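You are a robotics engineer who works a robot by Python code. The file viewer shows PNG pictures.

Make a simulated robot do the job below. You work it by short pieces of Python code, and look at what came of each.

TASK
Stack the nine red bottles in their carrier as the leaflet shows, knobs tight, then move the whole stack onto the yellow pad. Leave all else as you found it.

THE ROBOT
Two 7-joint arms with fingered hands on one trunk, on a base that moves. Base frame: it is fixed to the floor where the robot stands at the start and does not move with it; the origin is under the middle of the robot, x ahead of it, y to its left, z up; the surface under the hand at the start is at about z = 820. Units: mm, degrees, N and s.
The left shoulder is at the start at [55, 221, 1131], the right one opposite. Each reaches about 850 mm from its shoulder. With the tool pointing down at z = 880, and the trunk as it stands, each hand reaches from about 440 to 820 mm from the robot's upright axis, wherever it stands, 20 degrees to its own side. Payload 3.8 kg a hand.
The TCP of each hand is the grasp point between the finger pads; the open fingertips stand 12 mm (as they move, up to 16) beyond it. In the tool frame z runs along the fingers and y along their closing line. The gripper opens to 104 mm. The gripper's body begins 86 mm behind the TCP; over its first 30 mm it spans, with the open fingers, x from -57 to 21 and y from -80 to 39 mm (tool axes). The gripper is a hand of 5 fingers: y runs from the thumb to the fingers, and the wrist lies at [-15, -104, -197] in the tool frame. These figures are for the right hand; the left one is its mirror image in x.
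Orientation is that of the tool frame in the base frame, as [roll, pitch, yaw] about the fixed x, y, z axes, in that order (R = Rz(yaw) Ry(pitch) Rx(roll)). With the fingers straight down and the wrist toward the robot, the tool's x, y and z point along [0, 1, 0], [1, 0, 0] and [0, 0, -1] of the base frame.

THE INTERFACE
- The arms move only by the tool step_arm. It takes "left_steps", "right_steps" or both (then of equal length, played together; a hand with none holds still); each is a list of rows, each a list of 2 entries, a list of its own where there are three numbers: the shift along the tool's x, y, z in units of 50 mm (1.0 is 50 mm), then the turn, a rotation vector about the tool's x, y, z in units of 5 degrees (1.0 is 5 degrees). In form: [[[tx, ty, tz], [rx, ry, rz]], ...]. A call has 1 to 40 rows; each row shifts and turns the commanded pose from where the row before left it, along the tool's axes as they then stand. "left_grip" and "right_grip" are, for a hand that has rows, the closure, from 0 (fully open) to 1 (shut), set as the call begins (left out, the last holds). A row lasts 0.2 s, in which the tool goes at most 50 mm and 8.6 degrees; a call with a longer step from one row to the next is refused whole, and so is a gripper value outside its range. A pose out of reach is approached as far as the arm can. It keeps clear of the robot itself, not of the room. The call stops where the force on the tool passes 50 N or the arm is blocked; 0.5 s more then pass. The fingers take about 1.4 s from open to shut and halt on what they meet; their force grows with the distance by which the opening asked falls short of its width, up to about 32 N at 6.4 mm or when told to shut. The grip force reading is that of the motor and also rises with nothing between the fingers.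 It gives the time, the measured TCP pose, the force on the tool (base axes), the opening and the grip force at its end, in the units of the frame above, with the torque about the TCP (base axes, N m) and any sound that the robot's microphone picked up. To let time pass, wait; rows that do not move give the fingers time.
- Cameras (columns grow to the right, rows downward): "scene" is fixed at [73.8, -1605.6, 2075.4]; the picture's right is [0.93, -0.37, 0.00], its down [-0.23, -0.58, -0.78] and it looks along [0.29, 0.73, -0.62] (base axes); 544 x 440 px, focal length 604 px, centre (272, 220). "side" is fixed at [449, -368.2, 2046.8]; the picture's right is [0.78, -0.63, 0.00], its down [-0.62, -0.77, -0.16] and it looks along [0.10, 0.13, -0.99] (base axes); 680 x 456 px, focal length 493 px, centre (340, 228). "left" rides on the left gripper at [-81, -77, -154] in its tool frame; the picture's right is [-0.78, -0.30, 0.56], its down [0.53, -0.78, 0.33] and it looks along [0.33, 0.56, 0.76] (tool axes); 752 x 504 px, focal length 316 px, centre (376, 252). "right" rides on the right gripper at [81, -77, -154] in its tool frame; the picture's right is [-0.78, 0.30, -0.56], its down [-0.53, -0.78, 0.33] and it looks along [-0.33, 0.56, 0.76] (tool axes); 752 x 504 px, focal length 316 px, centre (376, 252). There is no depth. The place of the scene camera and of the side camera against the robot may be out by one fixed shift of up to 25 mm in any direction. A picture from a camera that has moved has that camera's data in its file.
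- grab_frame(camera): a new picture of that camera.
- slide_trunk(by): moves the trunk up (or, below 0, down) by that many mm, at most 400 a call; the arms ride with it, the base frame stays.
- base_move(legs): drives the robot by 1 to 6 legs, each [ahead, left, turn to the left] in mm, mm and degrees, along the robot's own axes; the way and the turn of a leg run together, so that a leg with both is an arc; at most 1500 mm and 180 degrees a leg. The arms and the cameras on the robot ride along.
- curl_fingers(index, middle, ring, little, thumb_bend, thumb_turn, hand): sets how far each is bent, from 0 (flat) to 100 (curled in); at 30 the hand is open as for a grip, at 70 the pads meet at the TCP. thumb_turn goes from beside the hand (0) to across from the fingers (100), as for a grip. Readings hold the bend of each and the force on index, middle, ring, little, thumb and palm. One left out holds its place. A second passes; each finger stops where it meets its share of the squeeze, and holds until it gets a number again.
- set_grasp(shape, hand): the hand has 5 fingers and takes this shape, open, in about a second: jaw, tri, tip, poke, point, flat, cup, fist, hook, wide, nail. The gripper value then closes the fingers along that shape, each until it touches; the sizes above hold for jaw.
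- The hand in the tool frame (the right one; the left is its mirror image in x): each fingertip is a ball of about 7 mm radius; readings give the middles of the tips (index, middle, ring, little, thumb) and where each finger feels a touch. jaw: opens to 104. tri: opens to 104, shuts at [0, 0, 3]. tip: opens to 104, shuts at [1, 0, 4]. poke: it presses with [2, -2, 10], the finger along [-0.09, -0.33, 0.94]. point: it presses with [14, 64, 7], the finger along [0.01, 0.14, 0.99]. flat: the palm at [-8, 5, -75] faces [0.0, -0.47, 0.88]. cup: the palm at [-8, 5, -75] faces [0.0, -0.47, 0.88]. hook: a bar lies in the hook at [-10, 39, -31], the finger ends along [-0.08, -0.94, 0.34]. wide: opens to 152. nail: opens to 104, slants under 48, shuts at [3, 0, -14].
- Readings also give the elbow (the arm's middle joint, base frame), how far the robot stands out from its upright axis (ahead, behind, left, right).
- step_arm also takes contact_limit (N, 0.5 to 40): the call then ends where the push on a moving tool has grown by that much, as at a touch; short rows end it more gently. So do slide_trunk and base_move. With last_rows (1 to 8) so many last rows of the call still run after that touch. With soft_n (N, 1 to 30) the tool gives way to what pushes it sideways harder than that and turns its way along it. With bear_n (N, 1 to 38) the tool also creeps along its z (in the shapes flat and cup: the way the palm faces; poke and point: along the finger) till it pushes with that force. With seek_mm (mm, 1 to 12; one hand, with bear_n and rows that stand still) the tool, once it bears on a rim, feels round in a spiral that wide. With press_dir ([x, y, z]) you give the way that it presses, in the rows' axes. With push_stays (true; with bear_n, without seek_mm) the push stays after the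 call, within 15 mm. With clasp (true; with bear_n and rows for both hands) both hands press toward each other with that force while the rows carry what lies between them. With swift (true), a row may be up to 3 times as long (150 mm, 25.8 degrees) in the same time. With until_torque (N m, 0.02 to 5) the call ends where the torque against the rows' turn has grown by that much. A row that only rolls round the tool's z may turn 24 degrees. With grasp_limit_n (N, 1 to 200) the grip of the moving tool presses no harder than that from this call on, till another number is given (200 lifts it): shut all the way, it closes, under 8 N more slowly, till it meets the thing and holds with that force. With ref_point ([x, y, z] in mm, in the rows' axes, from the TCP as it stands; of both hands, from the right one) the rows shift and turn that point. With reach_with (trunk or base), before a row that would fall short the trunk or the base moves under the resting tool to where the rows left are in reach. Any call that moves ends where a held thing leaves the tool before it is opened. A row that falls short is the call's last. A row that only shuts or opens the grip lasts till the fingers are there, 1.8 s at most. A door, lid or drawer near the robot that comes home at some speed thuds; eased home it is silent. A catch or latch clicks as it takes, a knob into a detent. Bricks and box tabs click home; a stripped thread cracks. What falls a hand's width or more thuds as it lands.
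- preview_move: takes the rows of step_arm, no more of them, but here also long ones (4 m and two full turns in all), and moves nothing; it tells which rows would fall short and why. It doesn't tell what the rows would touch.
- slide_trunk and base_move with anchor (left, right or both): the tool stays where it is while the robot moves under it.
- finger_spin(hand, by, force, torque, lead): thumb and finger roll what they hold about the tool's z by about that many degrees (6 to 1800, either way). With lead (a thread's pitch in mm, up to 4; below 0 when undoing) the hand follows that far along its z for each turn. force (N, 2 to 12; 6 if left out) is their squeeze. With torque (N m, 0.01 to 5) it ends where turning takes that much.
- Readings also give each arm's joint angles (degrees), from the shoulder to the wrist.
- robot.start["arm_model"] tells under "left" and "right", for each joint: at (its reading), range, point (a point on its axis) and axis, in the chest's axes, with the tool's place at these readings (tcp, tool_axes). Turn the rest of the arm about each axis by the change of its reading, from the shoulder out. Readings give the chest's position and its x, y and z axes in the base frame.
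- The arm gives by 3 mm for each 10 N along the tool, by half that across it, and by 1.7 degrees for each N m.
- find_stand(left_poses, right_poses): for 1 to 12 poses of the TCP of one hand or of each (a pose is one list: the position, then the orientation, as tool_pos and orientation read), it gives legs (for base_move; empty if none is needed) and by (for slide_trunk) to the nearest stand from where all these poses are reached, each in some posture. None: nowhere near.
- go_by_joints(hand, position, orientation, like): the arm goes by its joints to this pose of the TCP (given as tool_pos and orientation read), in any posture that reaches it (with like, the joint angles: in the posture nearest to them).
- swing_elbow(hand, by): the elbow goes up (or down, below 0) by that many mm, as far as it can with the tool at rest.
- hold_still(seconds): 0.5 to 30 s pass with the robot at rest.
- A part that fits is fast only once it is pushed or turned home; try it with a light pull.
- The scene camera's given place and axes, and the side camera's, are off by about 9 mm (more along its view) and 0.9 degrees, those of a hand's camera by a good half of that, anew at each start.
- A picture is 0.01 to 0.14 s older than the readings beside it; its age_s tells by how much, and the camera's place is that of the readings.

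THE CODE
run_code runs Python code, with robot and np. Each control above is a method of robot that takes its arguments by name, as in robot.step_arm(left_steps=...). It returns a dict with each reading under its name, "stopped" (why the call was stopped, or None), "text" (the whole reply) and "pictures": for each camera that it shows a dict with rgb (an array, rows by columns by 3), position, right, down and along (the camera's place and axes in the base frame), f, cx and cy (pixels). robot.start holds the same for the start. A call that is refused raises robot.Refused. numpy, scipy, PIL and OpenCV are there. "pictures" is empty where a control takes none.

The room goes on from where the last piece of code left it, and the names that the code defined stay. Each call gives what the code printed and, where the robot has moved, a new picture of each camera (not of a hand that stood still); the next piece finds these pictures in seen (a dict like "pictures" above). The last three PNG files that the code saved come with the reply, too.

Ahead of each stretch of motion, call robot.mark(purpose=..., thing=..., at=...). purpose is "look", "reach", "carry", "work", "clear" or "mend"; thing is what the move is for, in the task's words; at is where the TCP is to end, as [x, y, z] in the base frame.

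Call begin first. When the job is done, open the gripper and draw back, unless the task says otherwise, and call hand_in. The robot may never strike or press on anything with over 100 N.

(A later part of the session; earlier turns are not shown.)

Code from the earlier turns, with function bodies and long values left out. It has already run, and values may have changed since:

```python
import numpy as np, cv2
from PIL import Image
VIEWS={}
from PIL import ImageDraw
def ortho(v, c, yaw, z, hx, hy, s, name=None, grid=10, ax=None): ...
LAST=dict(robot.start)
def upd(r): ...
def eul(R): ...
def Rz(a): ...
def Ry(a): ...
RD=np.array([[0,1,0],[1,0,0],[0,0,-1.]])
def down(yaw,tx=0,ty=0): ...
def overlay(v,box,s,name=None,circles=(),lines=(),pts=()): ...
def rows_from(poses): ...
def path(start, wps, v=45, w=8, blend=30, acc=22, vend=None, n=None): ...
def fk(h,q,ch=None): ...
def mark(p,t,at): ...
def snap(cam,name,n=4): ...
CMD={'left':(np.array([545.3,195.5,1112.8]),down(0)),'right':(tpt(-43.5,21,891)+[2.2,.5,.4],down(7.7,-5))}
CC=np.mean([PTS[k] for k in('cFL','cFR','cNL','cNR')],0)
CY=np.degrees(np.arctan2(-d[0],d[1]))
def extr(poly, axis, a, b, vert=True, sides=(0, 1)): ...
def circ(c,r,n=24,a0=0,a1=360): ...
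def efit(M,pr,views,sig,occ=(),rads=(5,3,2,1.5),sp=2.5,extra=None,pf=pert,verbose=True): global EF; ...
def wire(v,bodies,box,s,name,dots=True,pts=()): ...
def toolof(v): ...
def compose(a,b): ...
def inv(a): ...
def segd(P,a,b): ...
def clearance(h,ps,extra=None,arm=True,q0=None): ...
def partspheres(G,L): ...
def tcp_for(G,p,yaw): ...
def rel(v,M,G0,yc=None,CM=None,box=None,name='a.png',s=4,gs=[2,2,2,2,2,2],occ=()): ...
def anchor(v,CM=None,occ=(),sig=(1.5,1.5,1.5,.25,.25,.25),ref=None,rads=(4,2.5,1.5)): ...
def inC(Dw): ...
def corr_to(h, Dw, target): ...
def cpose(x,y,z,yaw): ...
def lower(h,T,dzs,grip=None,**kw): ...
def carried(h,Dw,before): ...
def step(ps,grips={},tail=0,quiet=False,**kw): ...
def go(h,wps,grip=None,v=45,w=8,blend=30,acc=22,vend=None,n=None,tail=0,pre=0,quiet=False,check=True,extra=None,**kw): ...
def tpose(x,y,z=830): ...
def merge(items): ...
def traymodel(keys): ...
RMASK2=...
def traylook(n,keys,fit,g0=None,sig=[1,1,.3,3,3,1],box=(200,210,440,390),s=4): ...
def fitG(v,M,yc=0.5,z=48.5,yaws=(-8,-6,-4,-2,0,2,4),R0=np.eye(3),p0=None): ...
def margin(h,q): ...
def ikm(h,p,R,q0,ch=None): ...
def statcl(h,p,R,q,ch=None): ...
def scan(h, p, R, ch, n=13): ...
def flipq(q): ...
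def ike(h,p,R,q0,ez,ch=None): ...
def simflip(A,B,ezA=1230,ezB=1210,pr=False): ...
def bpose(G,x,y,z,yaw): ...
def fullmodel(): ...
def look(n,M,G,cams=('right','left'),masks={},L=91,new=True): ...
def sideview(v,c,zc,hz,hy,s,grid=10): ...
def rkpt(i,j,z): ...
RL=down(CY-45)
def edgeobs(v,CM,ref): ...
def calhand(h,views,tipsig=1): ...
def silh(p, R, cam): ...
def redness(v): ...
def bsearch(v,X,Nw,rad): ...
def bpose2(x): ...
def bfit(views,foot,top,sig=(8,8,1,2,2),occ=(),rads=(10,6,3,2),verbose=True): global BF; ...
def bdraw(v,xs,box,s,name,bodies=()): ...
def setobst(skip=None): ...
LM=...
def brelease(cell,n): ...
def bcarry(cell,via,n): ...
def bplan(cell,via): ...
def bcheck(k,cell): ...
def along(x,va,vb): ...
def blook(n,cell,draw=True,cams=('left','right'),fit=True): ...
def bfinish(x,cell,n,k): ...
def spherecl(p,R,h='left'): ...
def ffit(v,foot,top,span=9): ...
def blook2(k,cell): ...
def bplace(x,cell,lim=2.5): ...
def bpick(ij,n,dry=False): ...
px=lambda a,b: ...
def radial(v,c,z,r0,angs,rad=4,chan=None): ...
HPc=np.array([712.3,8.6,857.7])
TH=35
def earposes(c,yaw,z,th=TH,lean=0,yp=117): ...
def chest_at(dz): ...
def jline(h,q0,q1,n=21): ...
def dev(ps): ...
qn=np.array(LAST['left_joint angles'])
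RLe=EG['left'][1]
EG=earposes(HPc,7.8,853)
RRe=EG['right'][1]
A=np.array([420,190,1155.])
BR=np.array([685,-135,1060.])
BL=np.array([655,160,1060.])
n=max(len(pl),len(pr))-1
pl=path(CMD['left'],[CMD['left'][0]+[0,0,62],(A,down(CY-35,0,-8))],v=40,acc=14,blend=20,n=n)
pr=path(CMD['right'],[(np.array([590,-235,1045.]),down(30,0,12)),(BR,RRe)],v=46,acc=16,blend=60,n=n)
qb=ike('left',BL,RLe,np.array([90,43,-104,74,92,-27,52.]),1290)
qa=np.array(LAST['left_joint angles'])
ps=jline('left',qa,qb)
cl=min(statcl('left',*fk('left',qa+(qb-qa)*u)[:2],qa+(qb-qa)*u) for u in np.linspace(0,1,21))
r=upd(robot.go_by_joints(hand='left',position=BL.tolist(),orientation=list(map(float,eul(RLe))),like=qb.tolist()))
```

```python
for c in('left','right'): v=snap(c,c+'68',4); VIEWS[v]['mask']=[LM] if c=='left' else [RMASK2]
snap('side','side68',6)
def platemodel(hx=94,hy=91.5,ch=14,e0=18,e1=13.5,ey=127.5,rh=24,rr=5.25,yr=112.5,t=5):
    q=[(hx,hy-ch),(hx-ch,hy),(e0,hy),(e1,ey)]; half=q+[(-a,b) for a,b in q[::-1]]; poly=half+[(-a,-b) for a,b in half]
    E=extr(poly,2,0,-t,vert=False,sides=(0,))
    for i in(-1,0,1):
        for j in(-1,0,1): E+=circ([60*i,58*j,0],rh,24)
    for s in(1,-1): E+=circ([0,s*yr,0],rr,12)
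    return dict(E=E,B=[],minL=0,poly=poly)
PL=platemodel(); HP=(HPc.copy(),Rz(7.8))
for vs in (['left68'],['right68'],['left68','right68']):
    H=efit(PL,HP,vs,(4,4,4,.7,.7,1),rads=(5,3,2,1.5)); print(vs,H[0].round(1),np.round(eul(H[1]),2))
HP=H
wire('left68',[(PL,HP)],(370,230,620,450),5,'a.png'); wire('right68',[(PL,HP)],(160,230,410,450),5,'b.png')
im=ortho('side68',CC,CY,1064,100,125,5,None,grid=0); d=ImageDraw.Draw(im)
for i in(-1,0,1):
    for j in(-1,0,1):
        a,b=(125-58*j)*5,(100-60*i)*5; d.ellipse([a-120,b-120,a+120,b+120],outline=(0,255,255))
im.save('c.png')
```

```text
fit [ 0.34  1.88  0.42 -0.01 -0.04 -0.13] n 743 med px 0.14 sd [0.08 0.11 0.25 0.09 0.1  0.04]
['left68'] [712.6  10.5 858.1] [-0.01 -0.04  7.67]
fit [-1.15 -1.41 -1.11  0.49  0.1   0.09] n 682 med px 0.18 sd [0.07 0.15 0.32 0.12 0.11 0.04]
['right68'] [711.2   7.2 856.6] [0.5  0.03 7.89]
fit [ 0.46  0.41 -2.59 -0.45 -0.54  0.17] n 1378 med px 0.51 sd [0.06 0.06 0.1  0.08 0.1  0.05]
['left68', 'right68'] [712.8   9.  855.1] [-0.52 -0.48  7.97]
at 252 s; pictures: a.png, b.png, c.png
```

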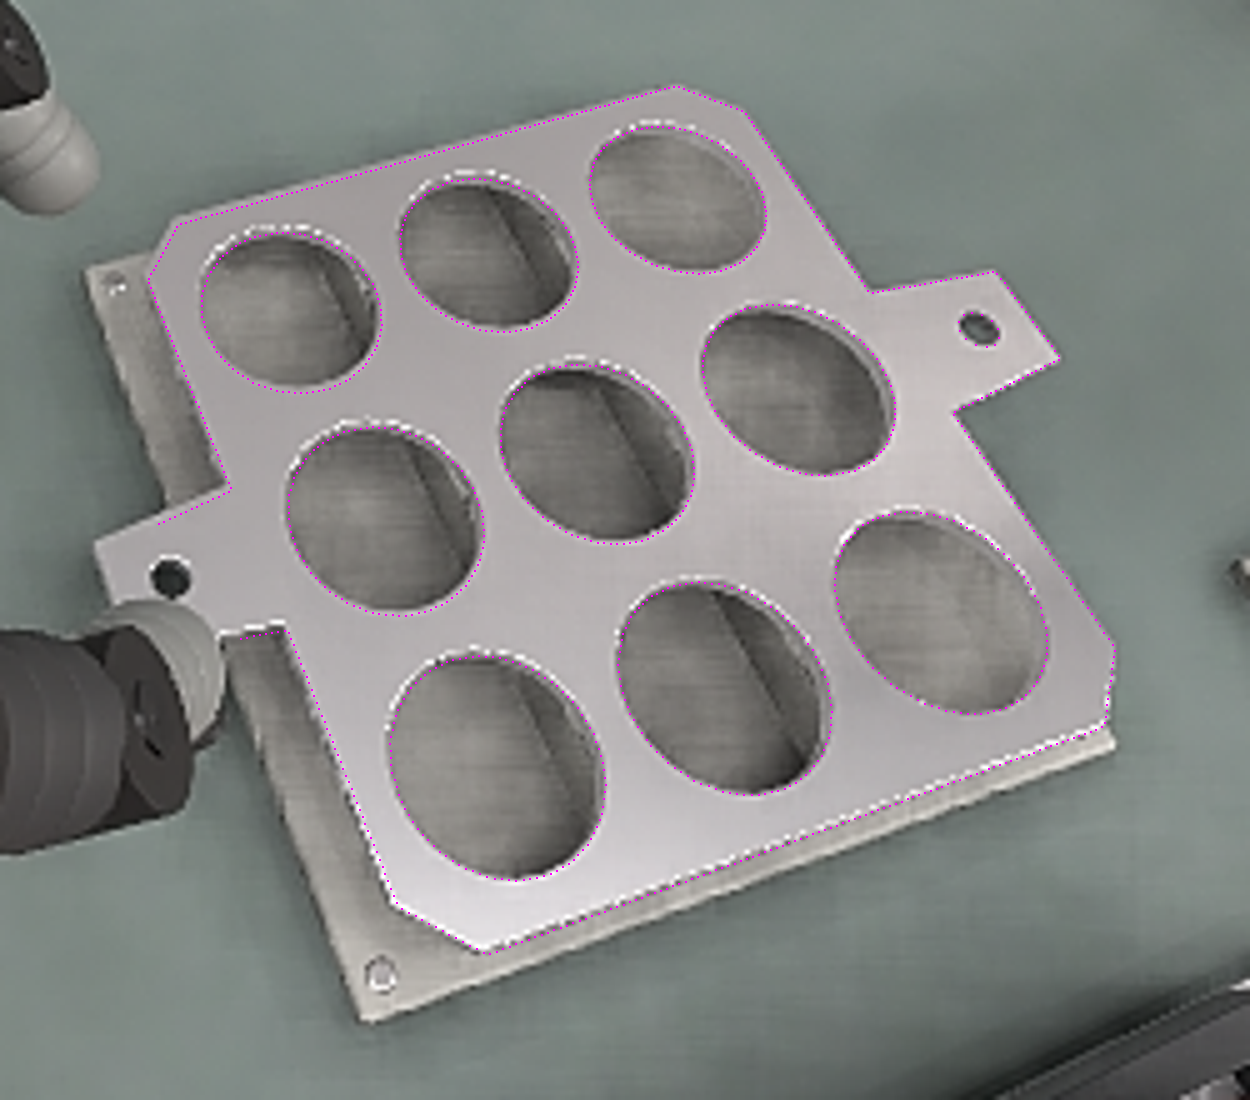

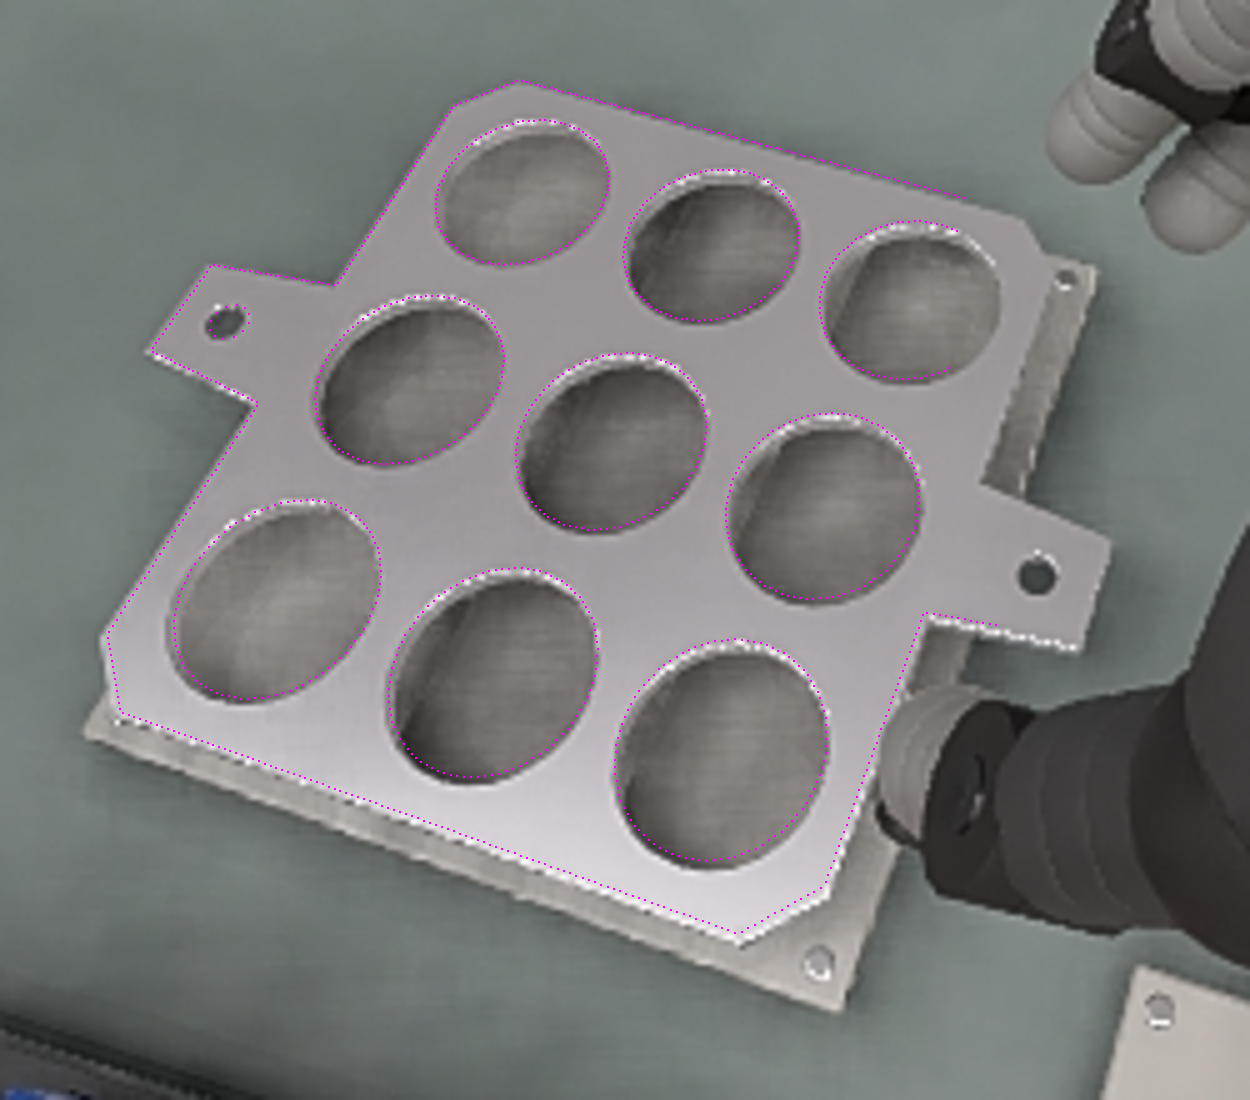

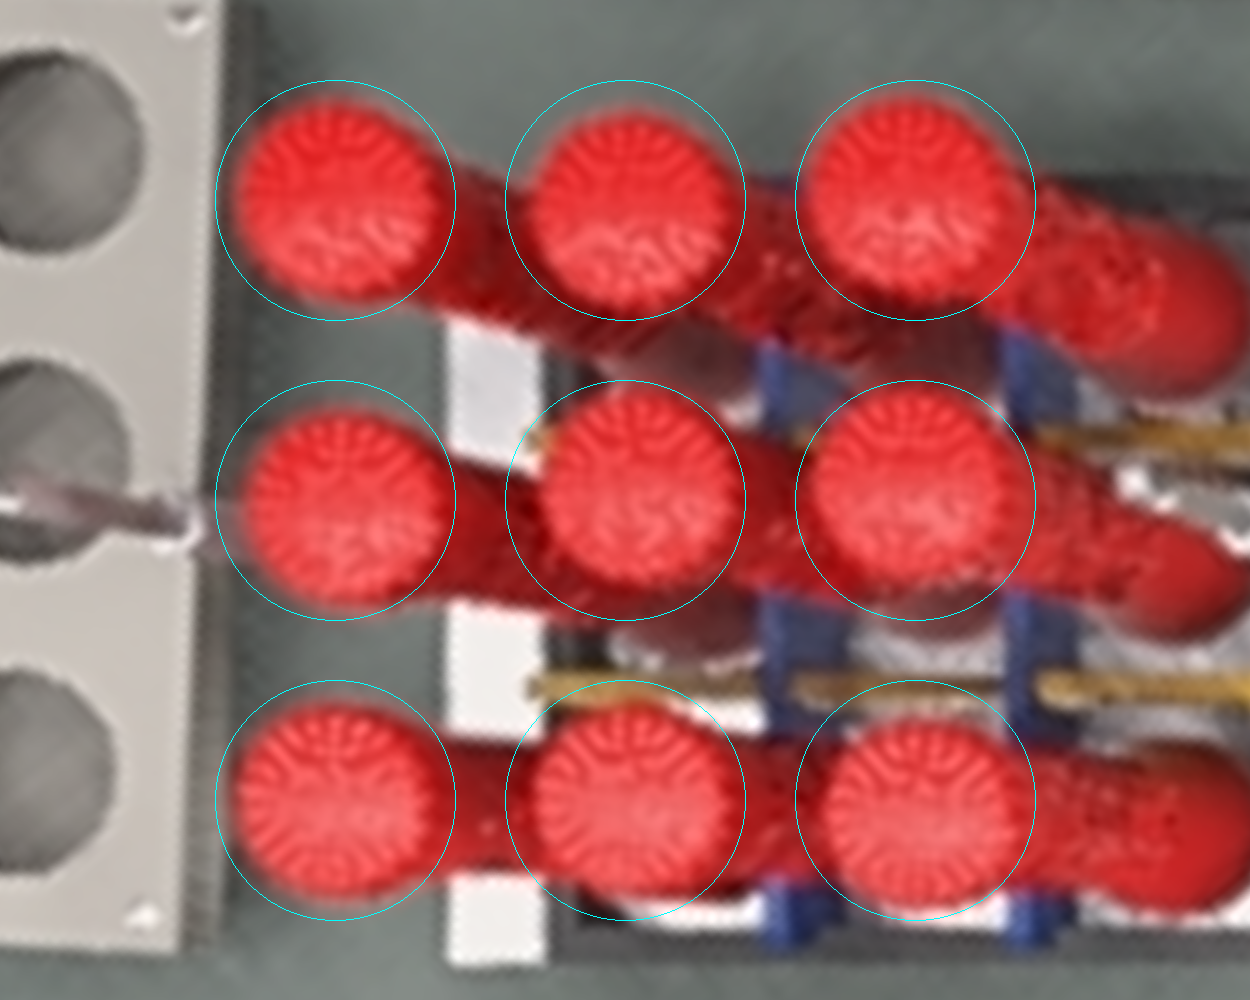

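```python
HP=(np.array([712.0,8.8,857.5]),Rz(7.78))
mark('reach','hole plate, by its two ears',EG['left'][0])
r=upd(robot.slide_trunk(by=-140)); print(r['stopped'],r['chest position'],r['chest axes'])
for h in('left','right'):
    print(h,r[h+'_tool_pos'],r[h+'_orientation'],r[h+'_joint angles'],r[h+'_elbow']); CMD[h]=(CMD[h][0]-[0,0,140],CMD[h][1])
assert r['stopped'] is None
for h in('left','right'):
    r=upd(robot.set_grasp(shape='tip',hand=h)); print(h,r[h+'_fingertips'],r[h+'_bend'],r[h+'_finger_gap'])
```

```text
None [8.2, 0.0, 1157.0] [[0.9909, 0.0, -0.1349], [0.0, 1.0, -0.0001], [0.1349, 0.0001, 0.9909]]
left [655.5, 159.7, 923.0] [-179.9, 34.9, 97.9] [63.3, 45.9, -53.4, 86.0, 64.6, -49.0, 51.0] [238.3, 414.6, 1041.3]
right [685.2, -134.7, 925.3] [179.7, -35.1, 98.2] [63.1, 28.1, -36.6, 64.3, 71.6, -60.5, 16.4] [280.8, -345.0, 1020.5]
left [[0.3, 55.8, 3.1], [8.8, -3.7, -41.9], [25.4, -6.4, -55.4], [35.6, -8.1, -61.6], [-0.1, -59.5, 1.9]] [31.0, 90.0, 95.0, 96.0, 33.0, 97.0] 96.5
right [[1.4, 58.5, 1.8], [-8.9, -4.5, -41.9], [-25.6, -6.9, -56.1], [-37.3, -7.9, -62.2], [-0.2, -60.9, 1.9]] [32.0, 90.0, 95.0, 96.0, 31.0, 99.0] 95.0
at 257 s; pictures: scene, right, left, side
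```

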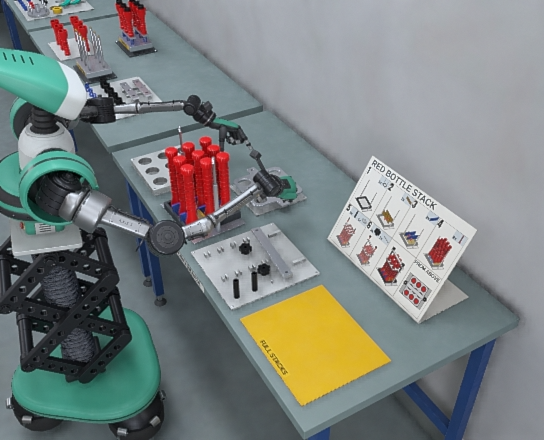

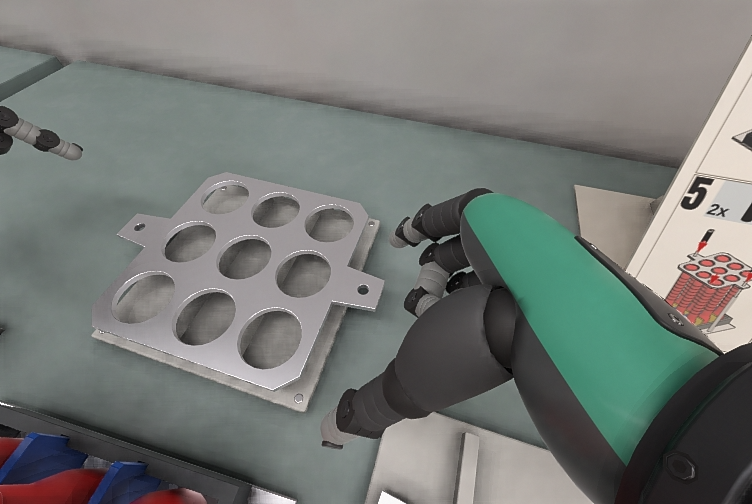

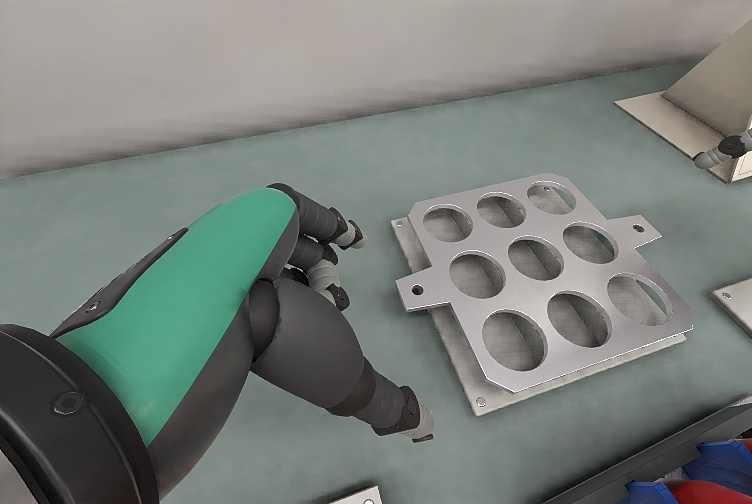

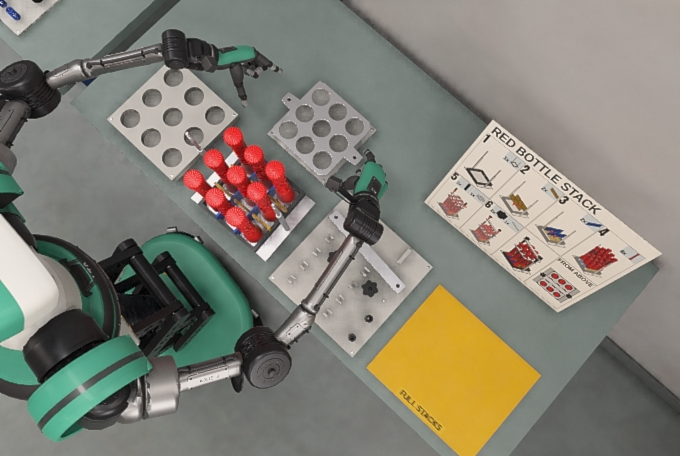

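```python
def handmask(h,extra=()):
    m=np.array([[0,330],[190,228],[275,180],[345,205],[372,235],[368,255],[345,262],[355,305],[368,365],[425,385],[442,440],[415,450],[372,440],[330,418],[250,385],[200,504],[0,504]])
    if h=='right': m=np.stack([752-m[:,0]+2,m[:,1]+3],1)
    return m.astype(np.int32)
HH={}
for c in('left','right'):
    v=snap(c,c+'69',4); VIEWS[v]['mask']=[handmask(c)]
    HH[c]=efit(PL,HP,[v],(4,4,4,.7,.7,1),rads=(6,4,2,1.5)); print(c,HH[c][0].round(1),np.round(eul(HH[c][1]),2))
wire('left69',[(PL,HH['left'])],(385,230,545,400),7,'a.png'); wire('right69',[(PL,HH['right'])],(235,230,395,400),7,'b.png')
overlay('left69',(385,255,465,325),14,'c.png')
```

```text
fit [ 0.47  2.38 -0.22  0.2  -0.04 -0.08] n 759 med px 0.16 sd [0.06 0.08 0.12 0.05 0.06 0.03]
left [712.5  11.2 857.3] [ 0.2  -0.07  7.7 ]
fit [-0.14 -1.17 -0.23  0.3   0.08  0.1 ] n 731 med px 0.2 sd [0.06 0.1  0.15 0.06 0.06 0.03]
right [711.9   7.6 857.3] [0.31 0.04 7.88]
at 260 s; pictures: a.png, b.png, c.png
```

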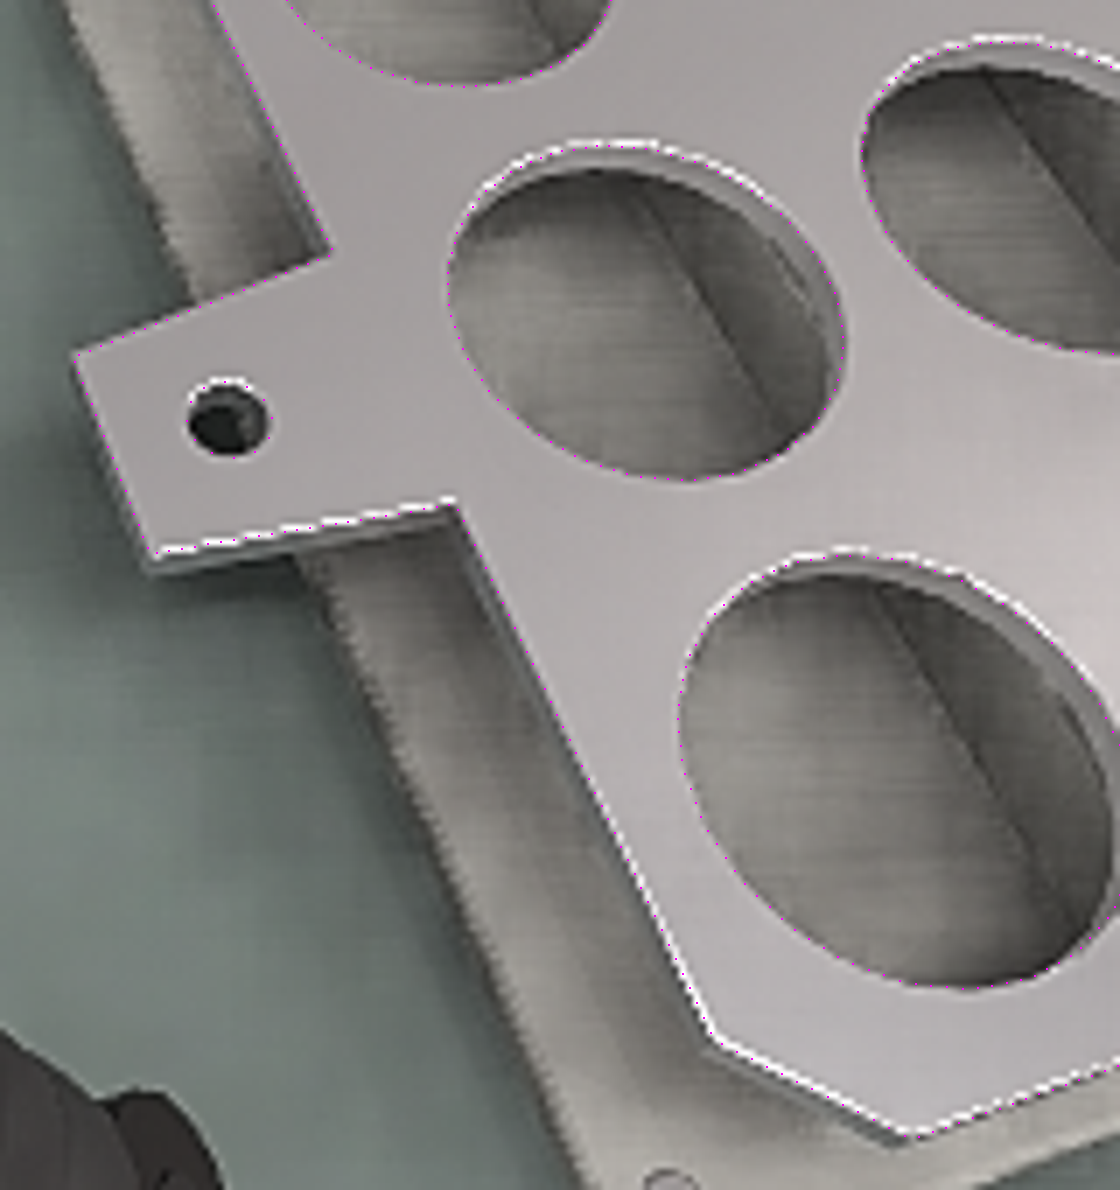

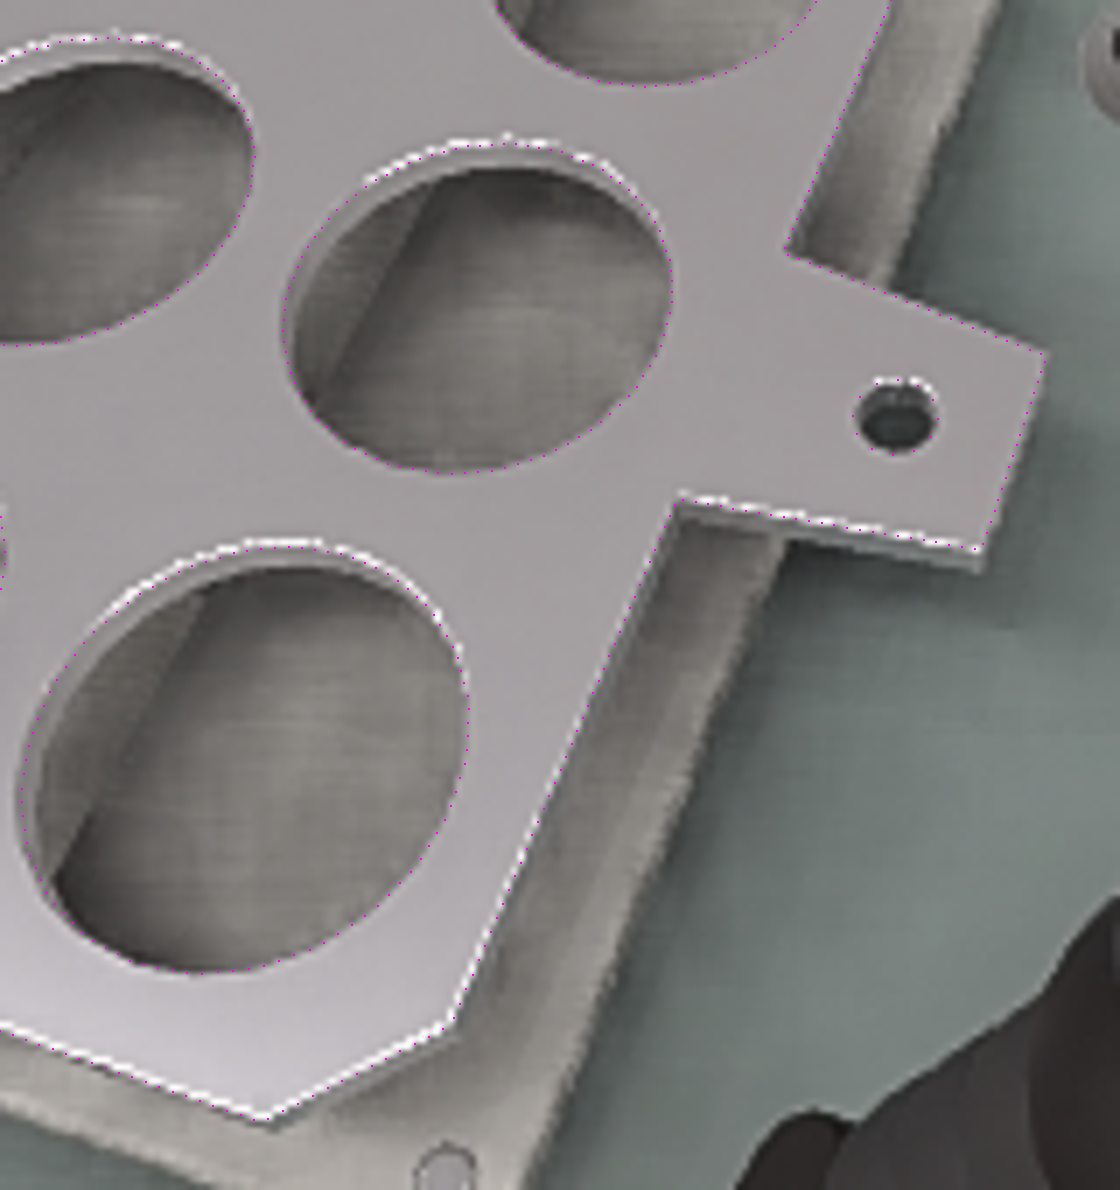

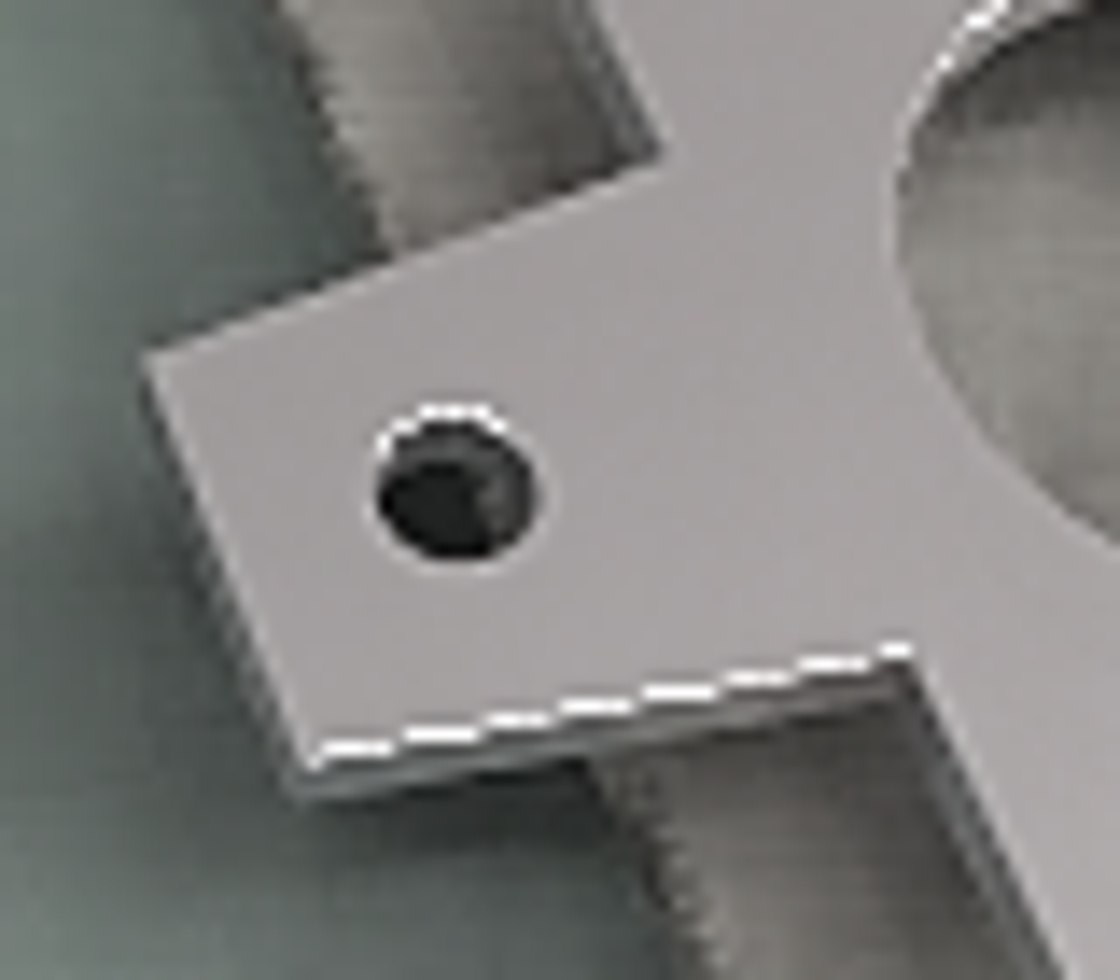

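```python
HST=np.array([[1,32,4,8.5],[4,41,-9,9],[8,44,-35,10],[0,-33,3,10],[0,-36,-15,11],[5,-40,-50,22],[10,28,-70,14],[-15,28,-70,14],[-42,25,-70,16],[-9,-4,-42,8],[-9,14,-33,10],[-9,32,-42,10],[-35,15,-45,20],[-15,-10,-95,42],[-15,-55,-135,45],[-15,-80,-165,45],[-15,-104,-197,50],[81,-77,-154,28],[45,-80,-165,15]],float); HS=HST
def earpose(H,h,yp=117,dz=-4,th=TH):
    s=1 if h=='left' else -1; R=H[1]@RD@Ry(-s*th); return (H[0]+H[1]@[0,s*yp,dz]-R@[-s*.6,0,3.8],R)
PS={}
for h in('left','right'):
    H=(HH[h][0],Rz(eul(HH[h][1])[2])); cur=toolof(h+'69'); D=earpose(H,h)
    T=(CMD[h][0]+D[0]-cur[0],earpose((H[0],Rz(7.78)),h)[1]); print(h,T[0].round(1),(cur[0]-CMD[h][0]).round(1))
    PS[h]=path(CMD[h],[(T[0]-T[1][:,2]*14+[0,0,22],T[1]),T],v=26,acc=11,blend=18,n=8); print(clearance(h,PS[h]))
print(robot.preview_move(left_steps=rows_from(PS['left']),right_steps=rows_from(PS['right']))['text'][:200])
mark('reach','hole plate, by its two ears',PS['left'][-1][0])
r=step(PS,{'left':.52,'right':.52},tail=1)
for c in('left','right'):
    v=snap(c,c+'70',4); print(c,r[c+'_fingertips'][0],r[c+'_fingertips'][4])
```

```text
left [695.6 127.1 855.7] [0.8 2.7 0.4]
{}
right [ 728.5 -111.   854. ] [-0.2  0.   2. ]
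{}
every row is in reach
left fingertips at the last pose, as now bent (base frame): [[751.0, 133.0, 853.0], [688.0, 161.0, 889.0], [682.0, 178.0, 887.0], [679.0, 190.0, 886.0], [637.0, 118.0, 854.0]]
ri
t 264.7 stopped: None
left [694.5, 126.5, 855.9] [-179.8, 34.9, 98.0] F [0.0, -0.6, -0.7] T [0.03, 0.0, 0.01] gap 49.1 ff [0.0, 0.1, 0.1, 0.0, 0.0, 0.0] err [-1.1 -0.6  0.2] rows 8 q [ 63  33 -56  69  62 -42  45]
right [729.2, -108.5, 856.2] [179.8, -35.2, 98.1] F [-0.8, 0.1, 0.5] T [0.01, 0.04, 0.01] gap 49.6 ff [0.0, 0.1, 0.1, 0.0, 0.0, 0.0] err [0.7 2.5 2.2] rows 8 q [ 70  14 -36  34  73 -53  -1]
left [0.4, 32.0, 3.4] [-0.2, -33.8, 2.7]
right [0.4, 32.5, 3.5] [0.4, -33.6, 3.7]
at 265 s; pictures: scene, right, left, side
```

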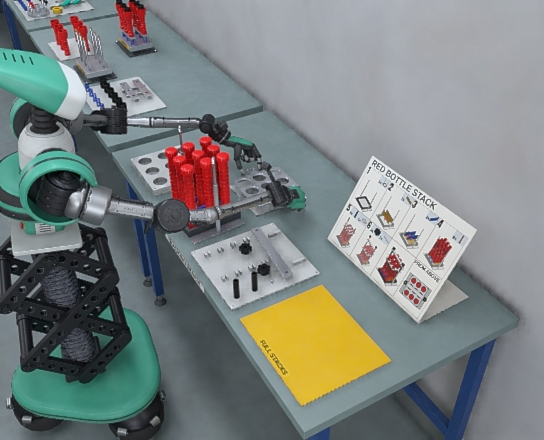

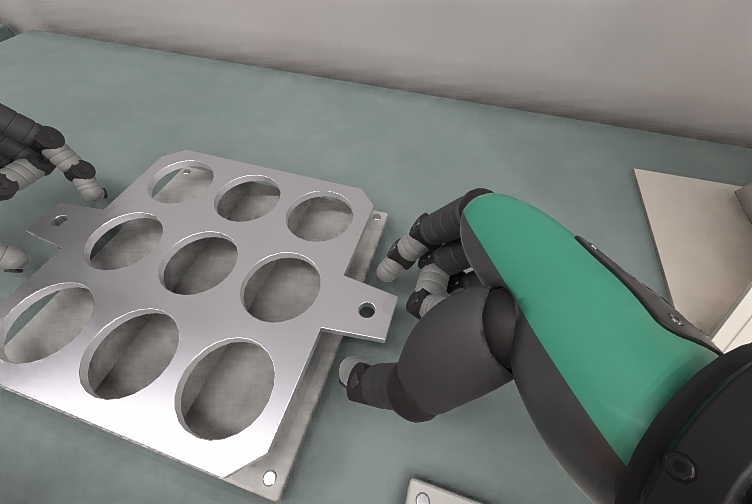

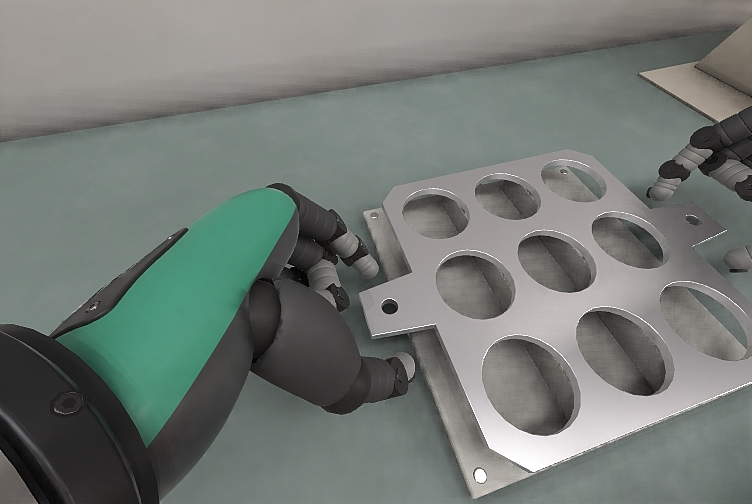

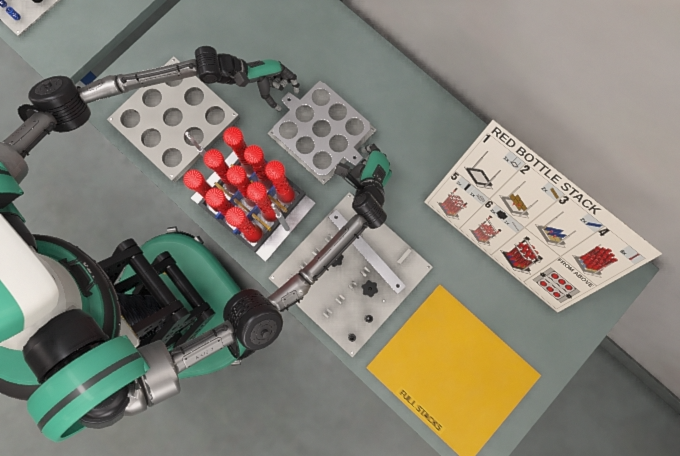

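```python
def mask2(h):
    m=np.array([[0,330],[190,228],[275,180],[345,215],[382,262],[378,284],[350,292],[350,330],[362,352],[412,348],[418,385],[400,400],[345,418],[250,385],[200,504],[0,504]])
    o=np.array([[645,200],[690,135],[752,100],[752,280],[720,275],[722,245],[735,235],[715,195],[690,182],[668,204]])
    if h=='right': m=np.stack([752-m[:,0]+2,m[:,1]+3],1); o=np.stack([752-o[:,0]+2,o[:,1]],1)
    return [m.astype(np.int32),o.astype(np.int32)]
BALL={}
for c in('left','right'):
    v=c+'70'; VIEWS[v]['mask']=mask2(c); anchor(v,PL,ref=HP,sig=(3,3,3,.5,.5,.5),rads=(6,4,2,1.5))
    p,R=toolof(v); tp=np.array(LAST[c+'_fingertips'])[[0,4]]; BALL[c]=p+tp@R.T; print(c,((BALL[c]-HP[0])@HP[1]).round(1).tolist())
def balls(v,box,s,name,B,bodies):
    im=wire(v,bodies,box,s,name); im2=overlay(v,box,s,circles=[(b,7.3) for b in B]); a=np.array(im); b=np.array(im2); k=(b==[0,255,0]).all(2); a[k]=[0,255,0]; Image.fromarray(a).save(name); return Image.fromarray(a)
AB=np.vstack([BALL['left'],BALL['right']])
i1=balls('left70',(630,150,752,290),6,'a.png',AB,[(PL,HP)]); i2=balls('right70',(0,150,122,290),6,'a.png',AB,[(PL,HP)])
Image.fromarray(np.hstack([np.array(i1),np.array(i2)])).save('a.png')
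i1=balls('left70',(335,240,445,400),6,'b.png',AB,[(PL,HP)]); i2=balls('right70',(310,240,420,400),6,'b.png',AB,[(PL,HP)])
Image.fromarray(np.hstack([np.array(i1),np.array(i2)])).save('b.png')
```

```text
left70 seen off by [ 0.38 -0.81 -0.63] [ 0.2  -0.2  -0.04] n 712
left [[31.9, 117.9, -4.7], [-33.9, 117.7, -3.3]]
right70 seen off by [-0.26 -1.03  0.75] [0.26 0.14 0.05] n 703
right [[31.8, -115.8, -3.2], [-34.3, -115.8, -3.6]]
at 265 s; pictures: a.png, b.png
```

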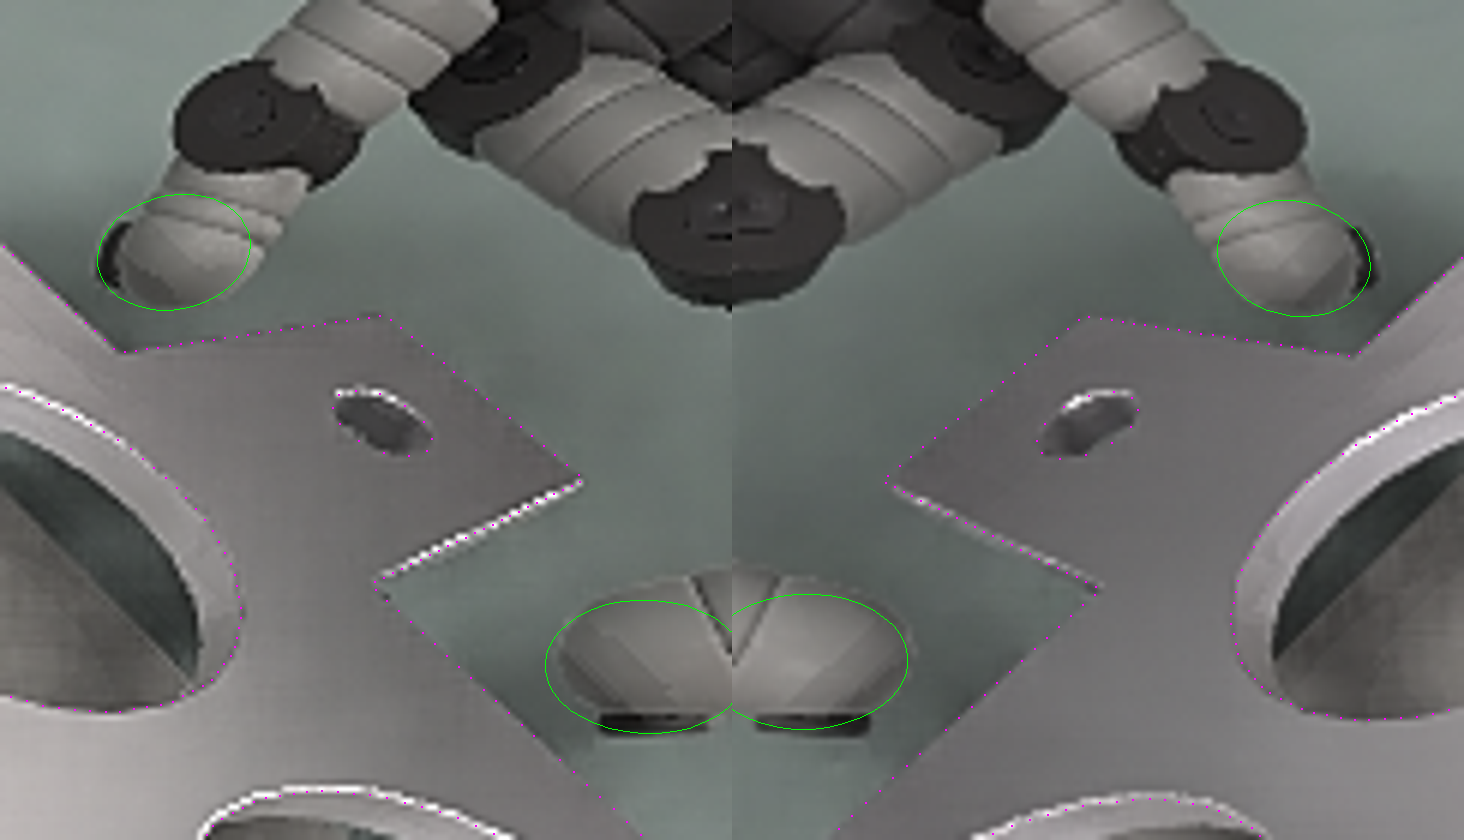

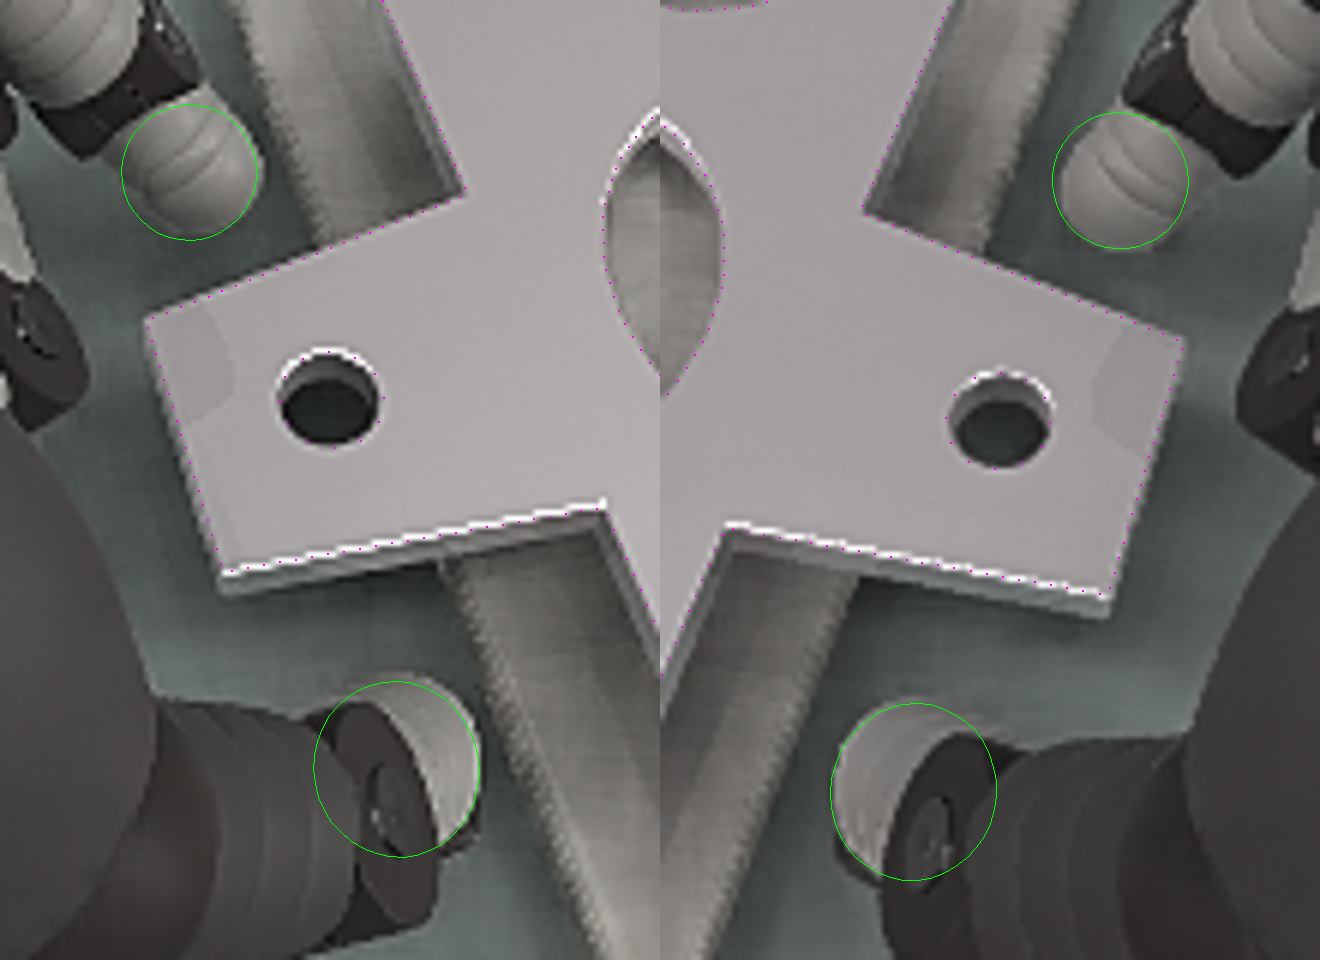

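```python
mark('reach','hole plate, by its two ears',CMD['left'][0])
r=step({h:[CMD[h]]*3 for h in('left','right')},{'left':1,'right':1},grasp_limit_n=20)
print(r['left_touch'],r['right_touch'],r['left_fingertips'][0],r['left_fingertips'][4],r['right_fingertips'][0],r['right_fingertips'][4])
assert all(22<r[h+'_finger_gap']<34 and r[h+'_finger forces'][0]>8 and r[h+'_finger forces'][4]>8 for h in('left','right'))
HI={}
for c in('left','right'):
    v=snap(c,c+'71',3); VIEWS[v]['mask']=mask2(c)+[np.array([[360,285],[400,275],[420,360],[360,360]] if c=='left' else [[394,288],[354,278],[334,363],[394,363]],np.int32)]
    H=efit(PL,HP,[v],(3,3,3,.5,.5,.5)); HI[c]=compose(inv(toolof(v)),H); p,R=toolof(v); tp=np.array(LAST[c+'_fingertips'])[[0,4]]
    print(c,(((p+tp@R.T)-H[0])@H[1]).round(1).tolist())
```

```text
t 266.8 stopped: None
left [695.4, 128.4, 853.3] [-179.5, 34.8, 98.5] F [-0.6, 3.9, 0.1] T [0.02, 0.14, 0.15] gap 27.9 ff [19.2, 0.0, 0.0, 0.0, 17.9, 0.0] err [-0.2  1.3 -2.4] rows 2 q [ 63  33 -56  68  62 -42  45]
right [727.8, -112.9, 857.2] [-179.9, -35.0, 97.8] F [0.2, -3.4, -0.1] T [-0.02, 0.06, -0.1] gap 25.5 ff [18.6, 0.0, 0.0, 0.0, 18.9, 0.0] err [-0.7 -1.9  3.2] rows 2 q [ 70  14 -36  34  73 -53  -1]
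[[-7.6, 15.7, 4.5], None, None, None, [-2.7, -14.6, 2.6]] [[2.5, 15.9, 4.7], None, None, None, [1.1, -14.6, 4.7]] [-5.8, 19.3, 4.6] [-1.9, -20.0, 3.0] [2.0, 19.5, 4.1] [0.5, -19.3, 3.0]
fit [ 0.78 -1.22  0.02  0.56 -0.47 -0.22] n 662 med px 0.2 sd [0.04 0.05 0.07 0.04 0.04 0.03]
left [[19.7, 115.2, -4.9], [-19.6, 118.9, -5.1]]
fit [ 0.21 -0.81  0.05  0.53 -0.15 -0.13] n 664 med px 0.21 sd [0.03 0.06 0.08 0.04 0.05 0.03]
right [[19.5, -114.8, -3.8], [-19.3, -116.8, -3.7]]
at 267 s; pictures: scene, right, left, side
```

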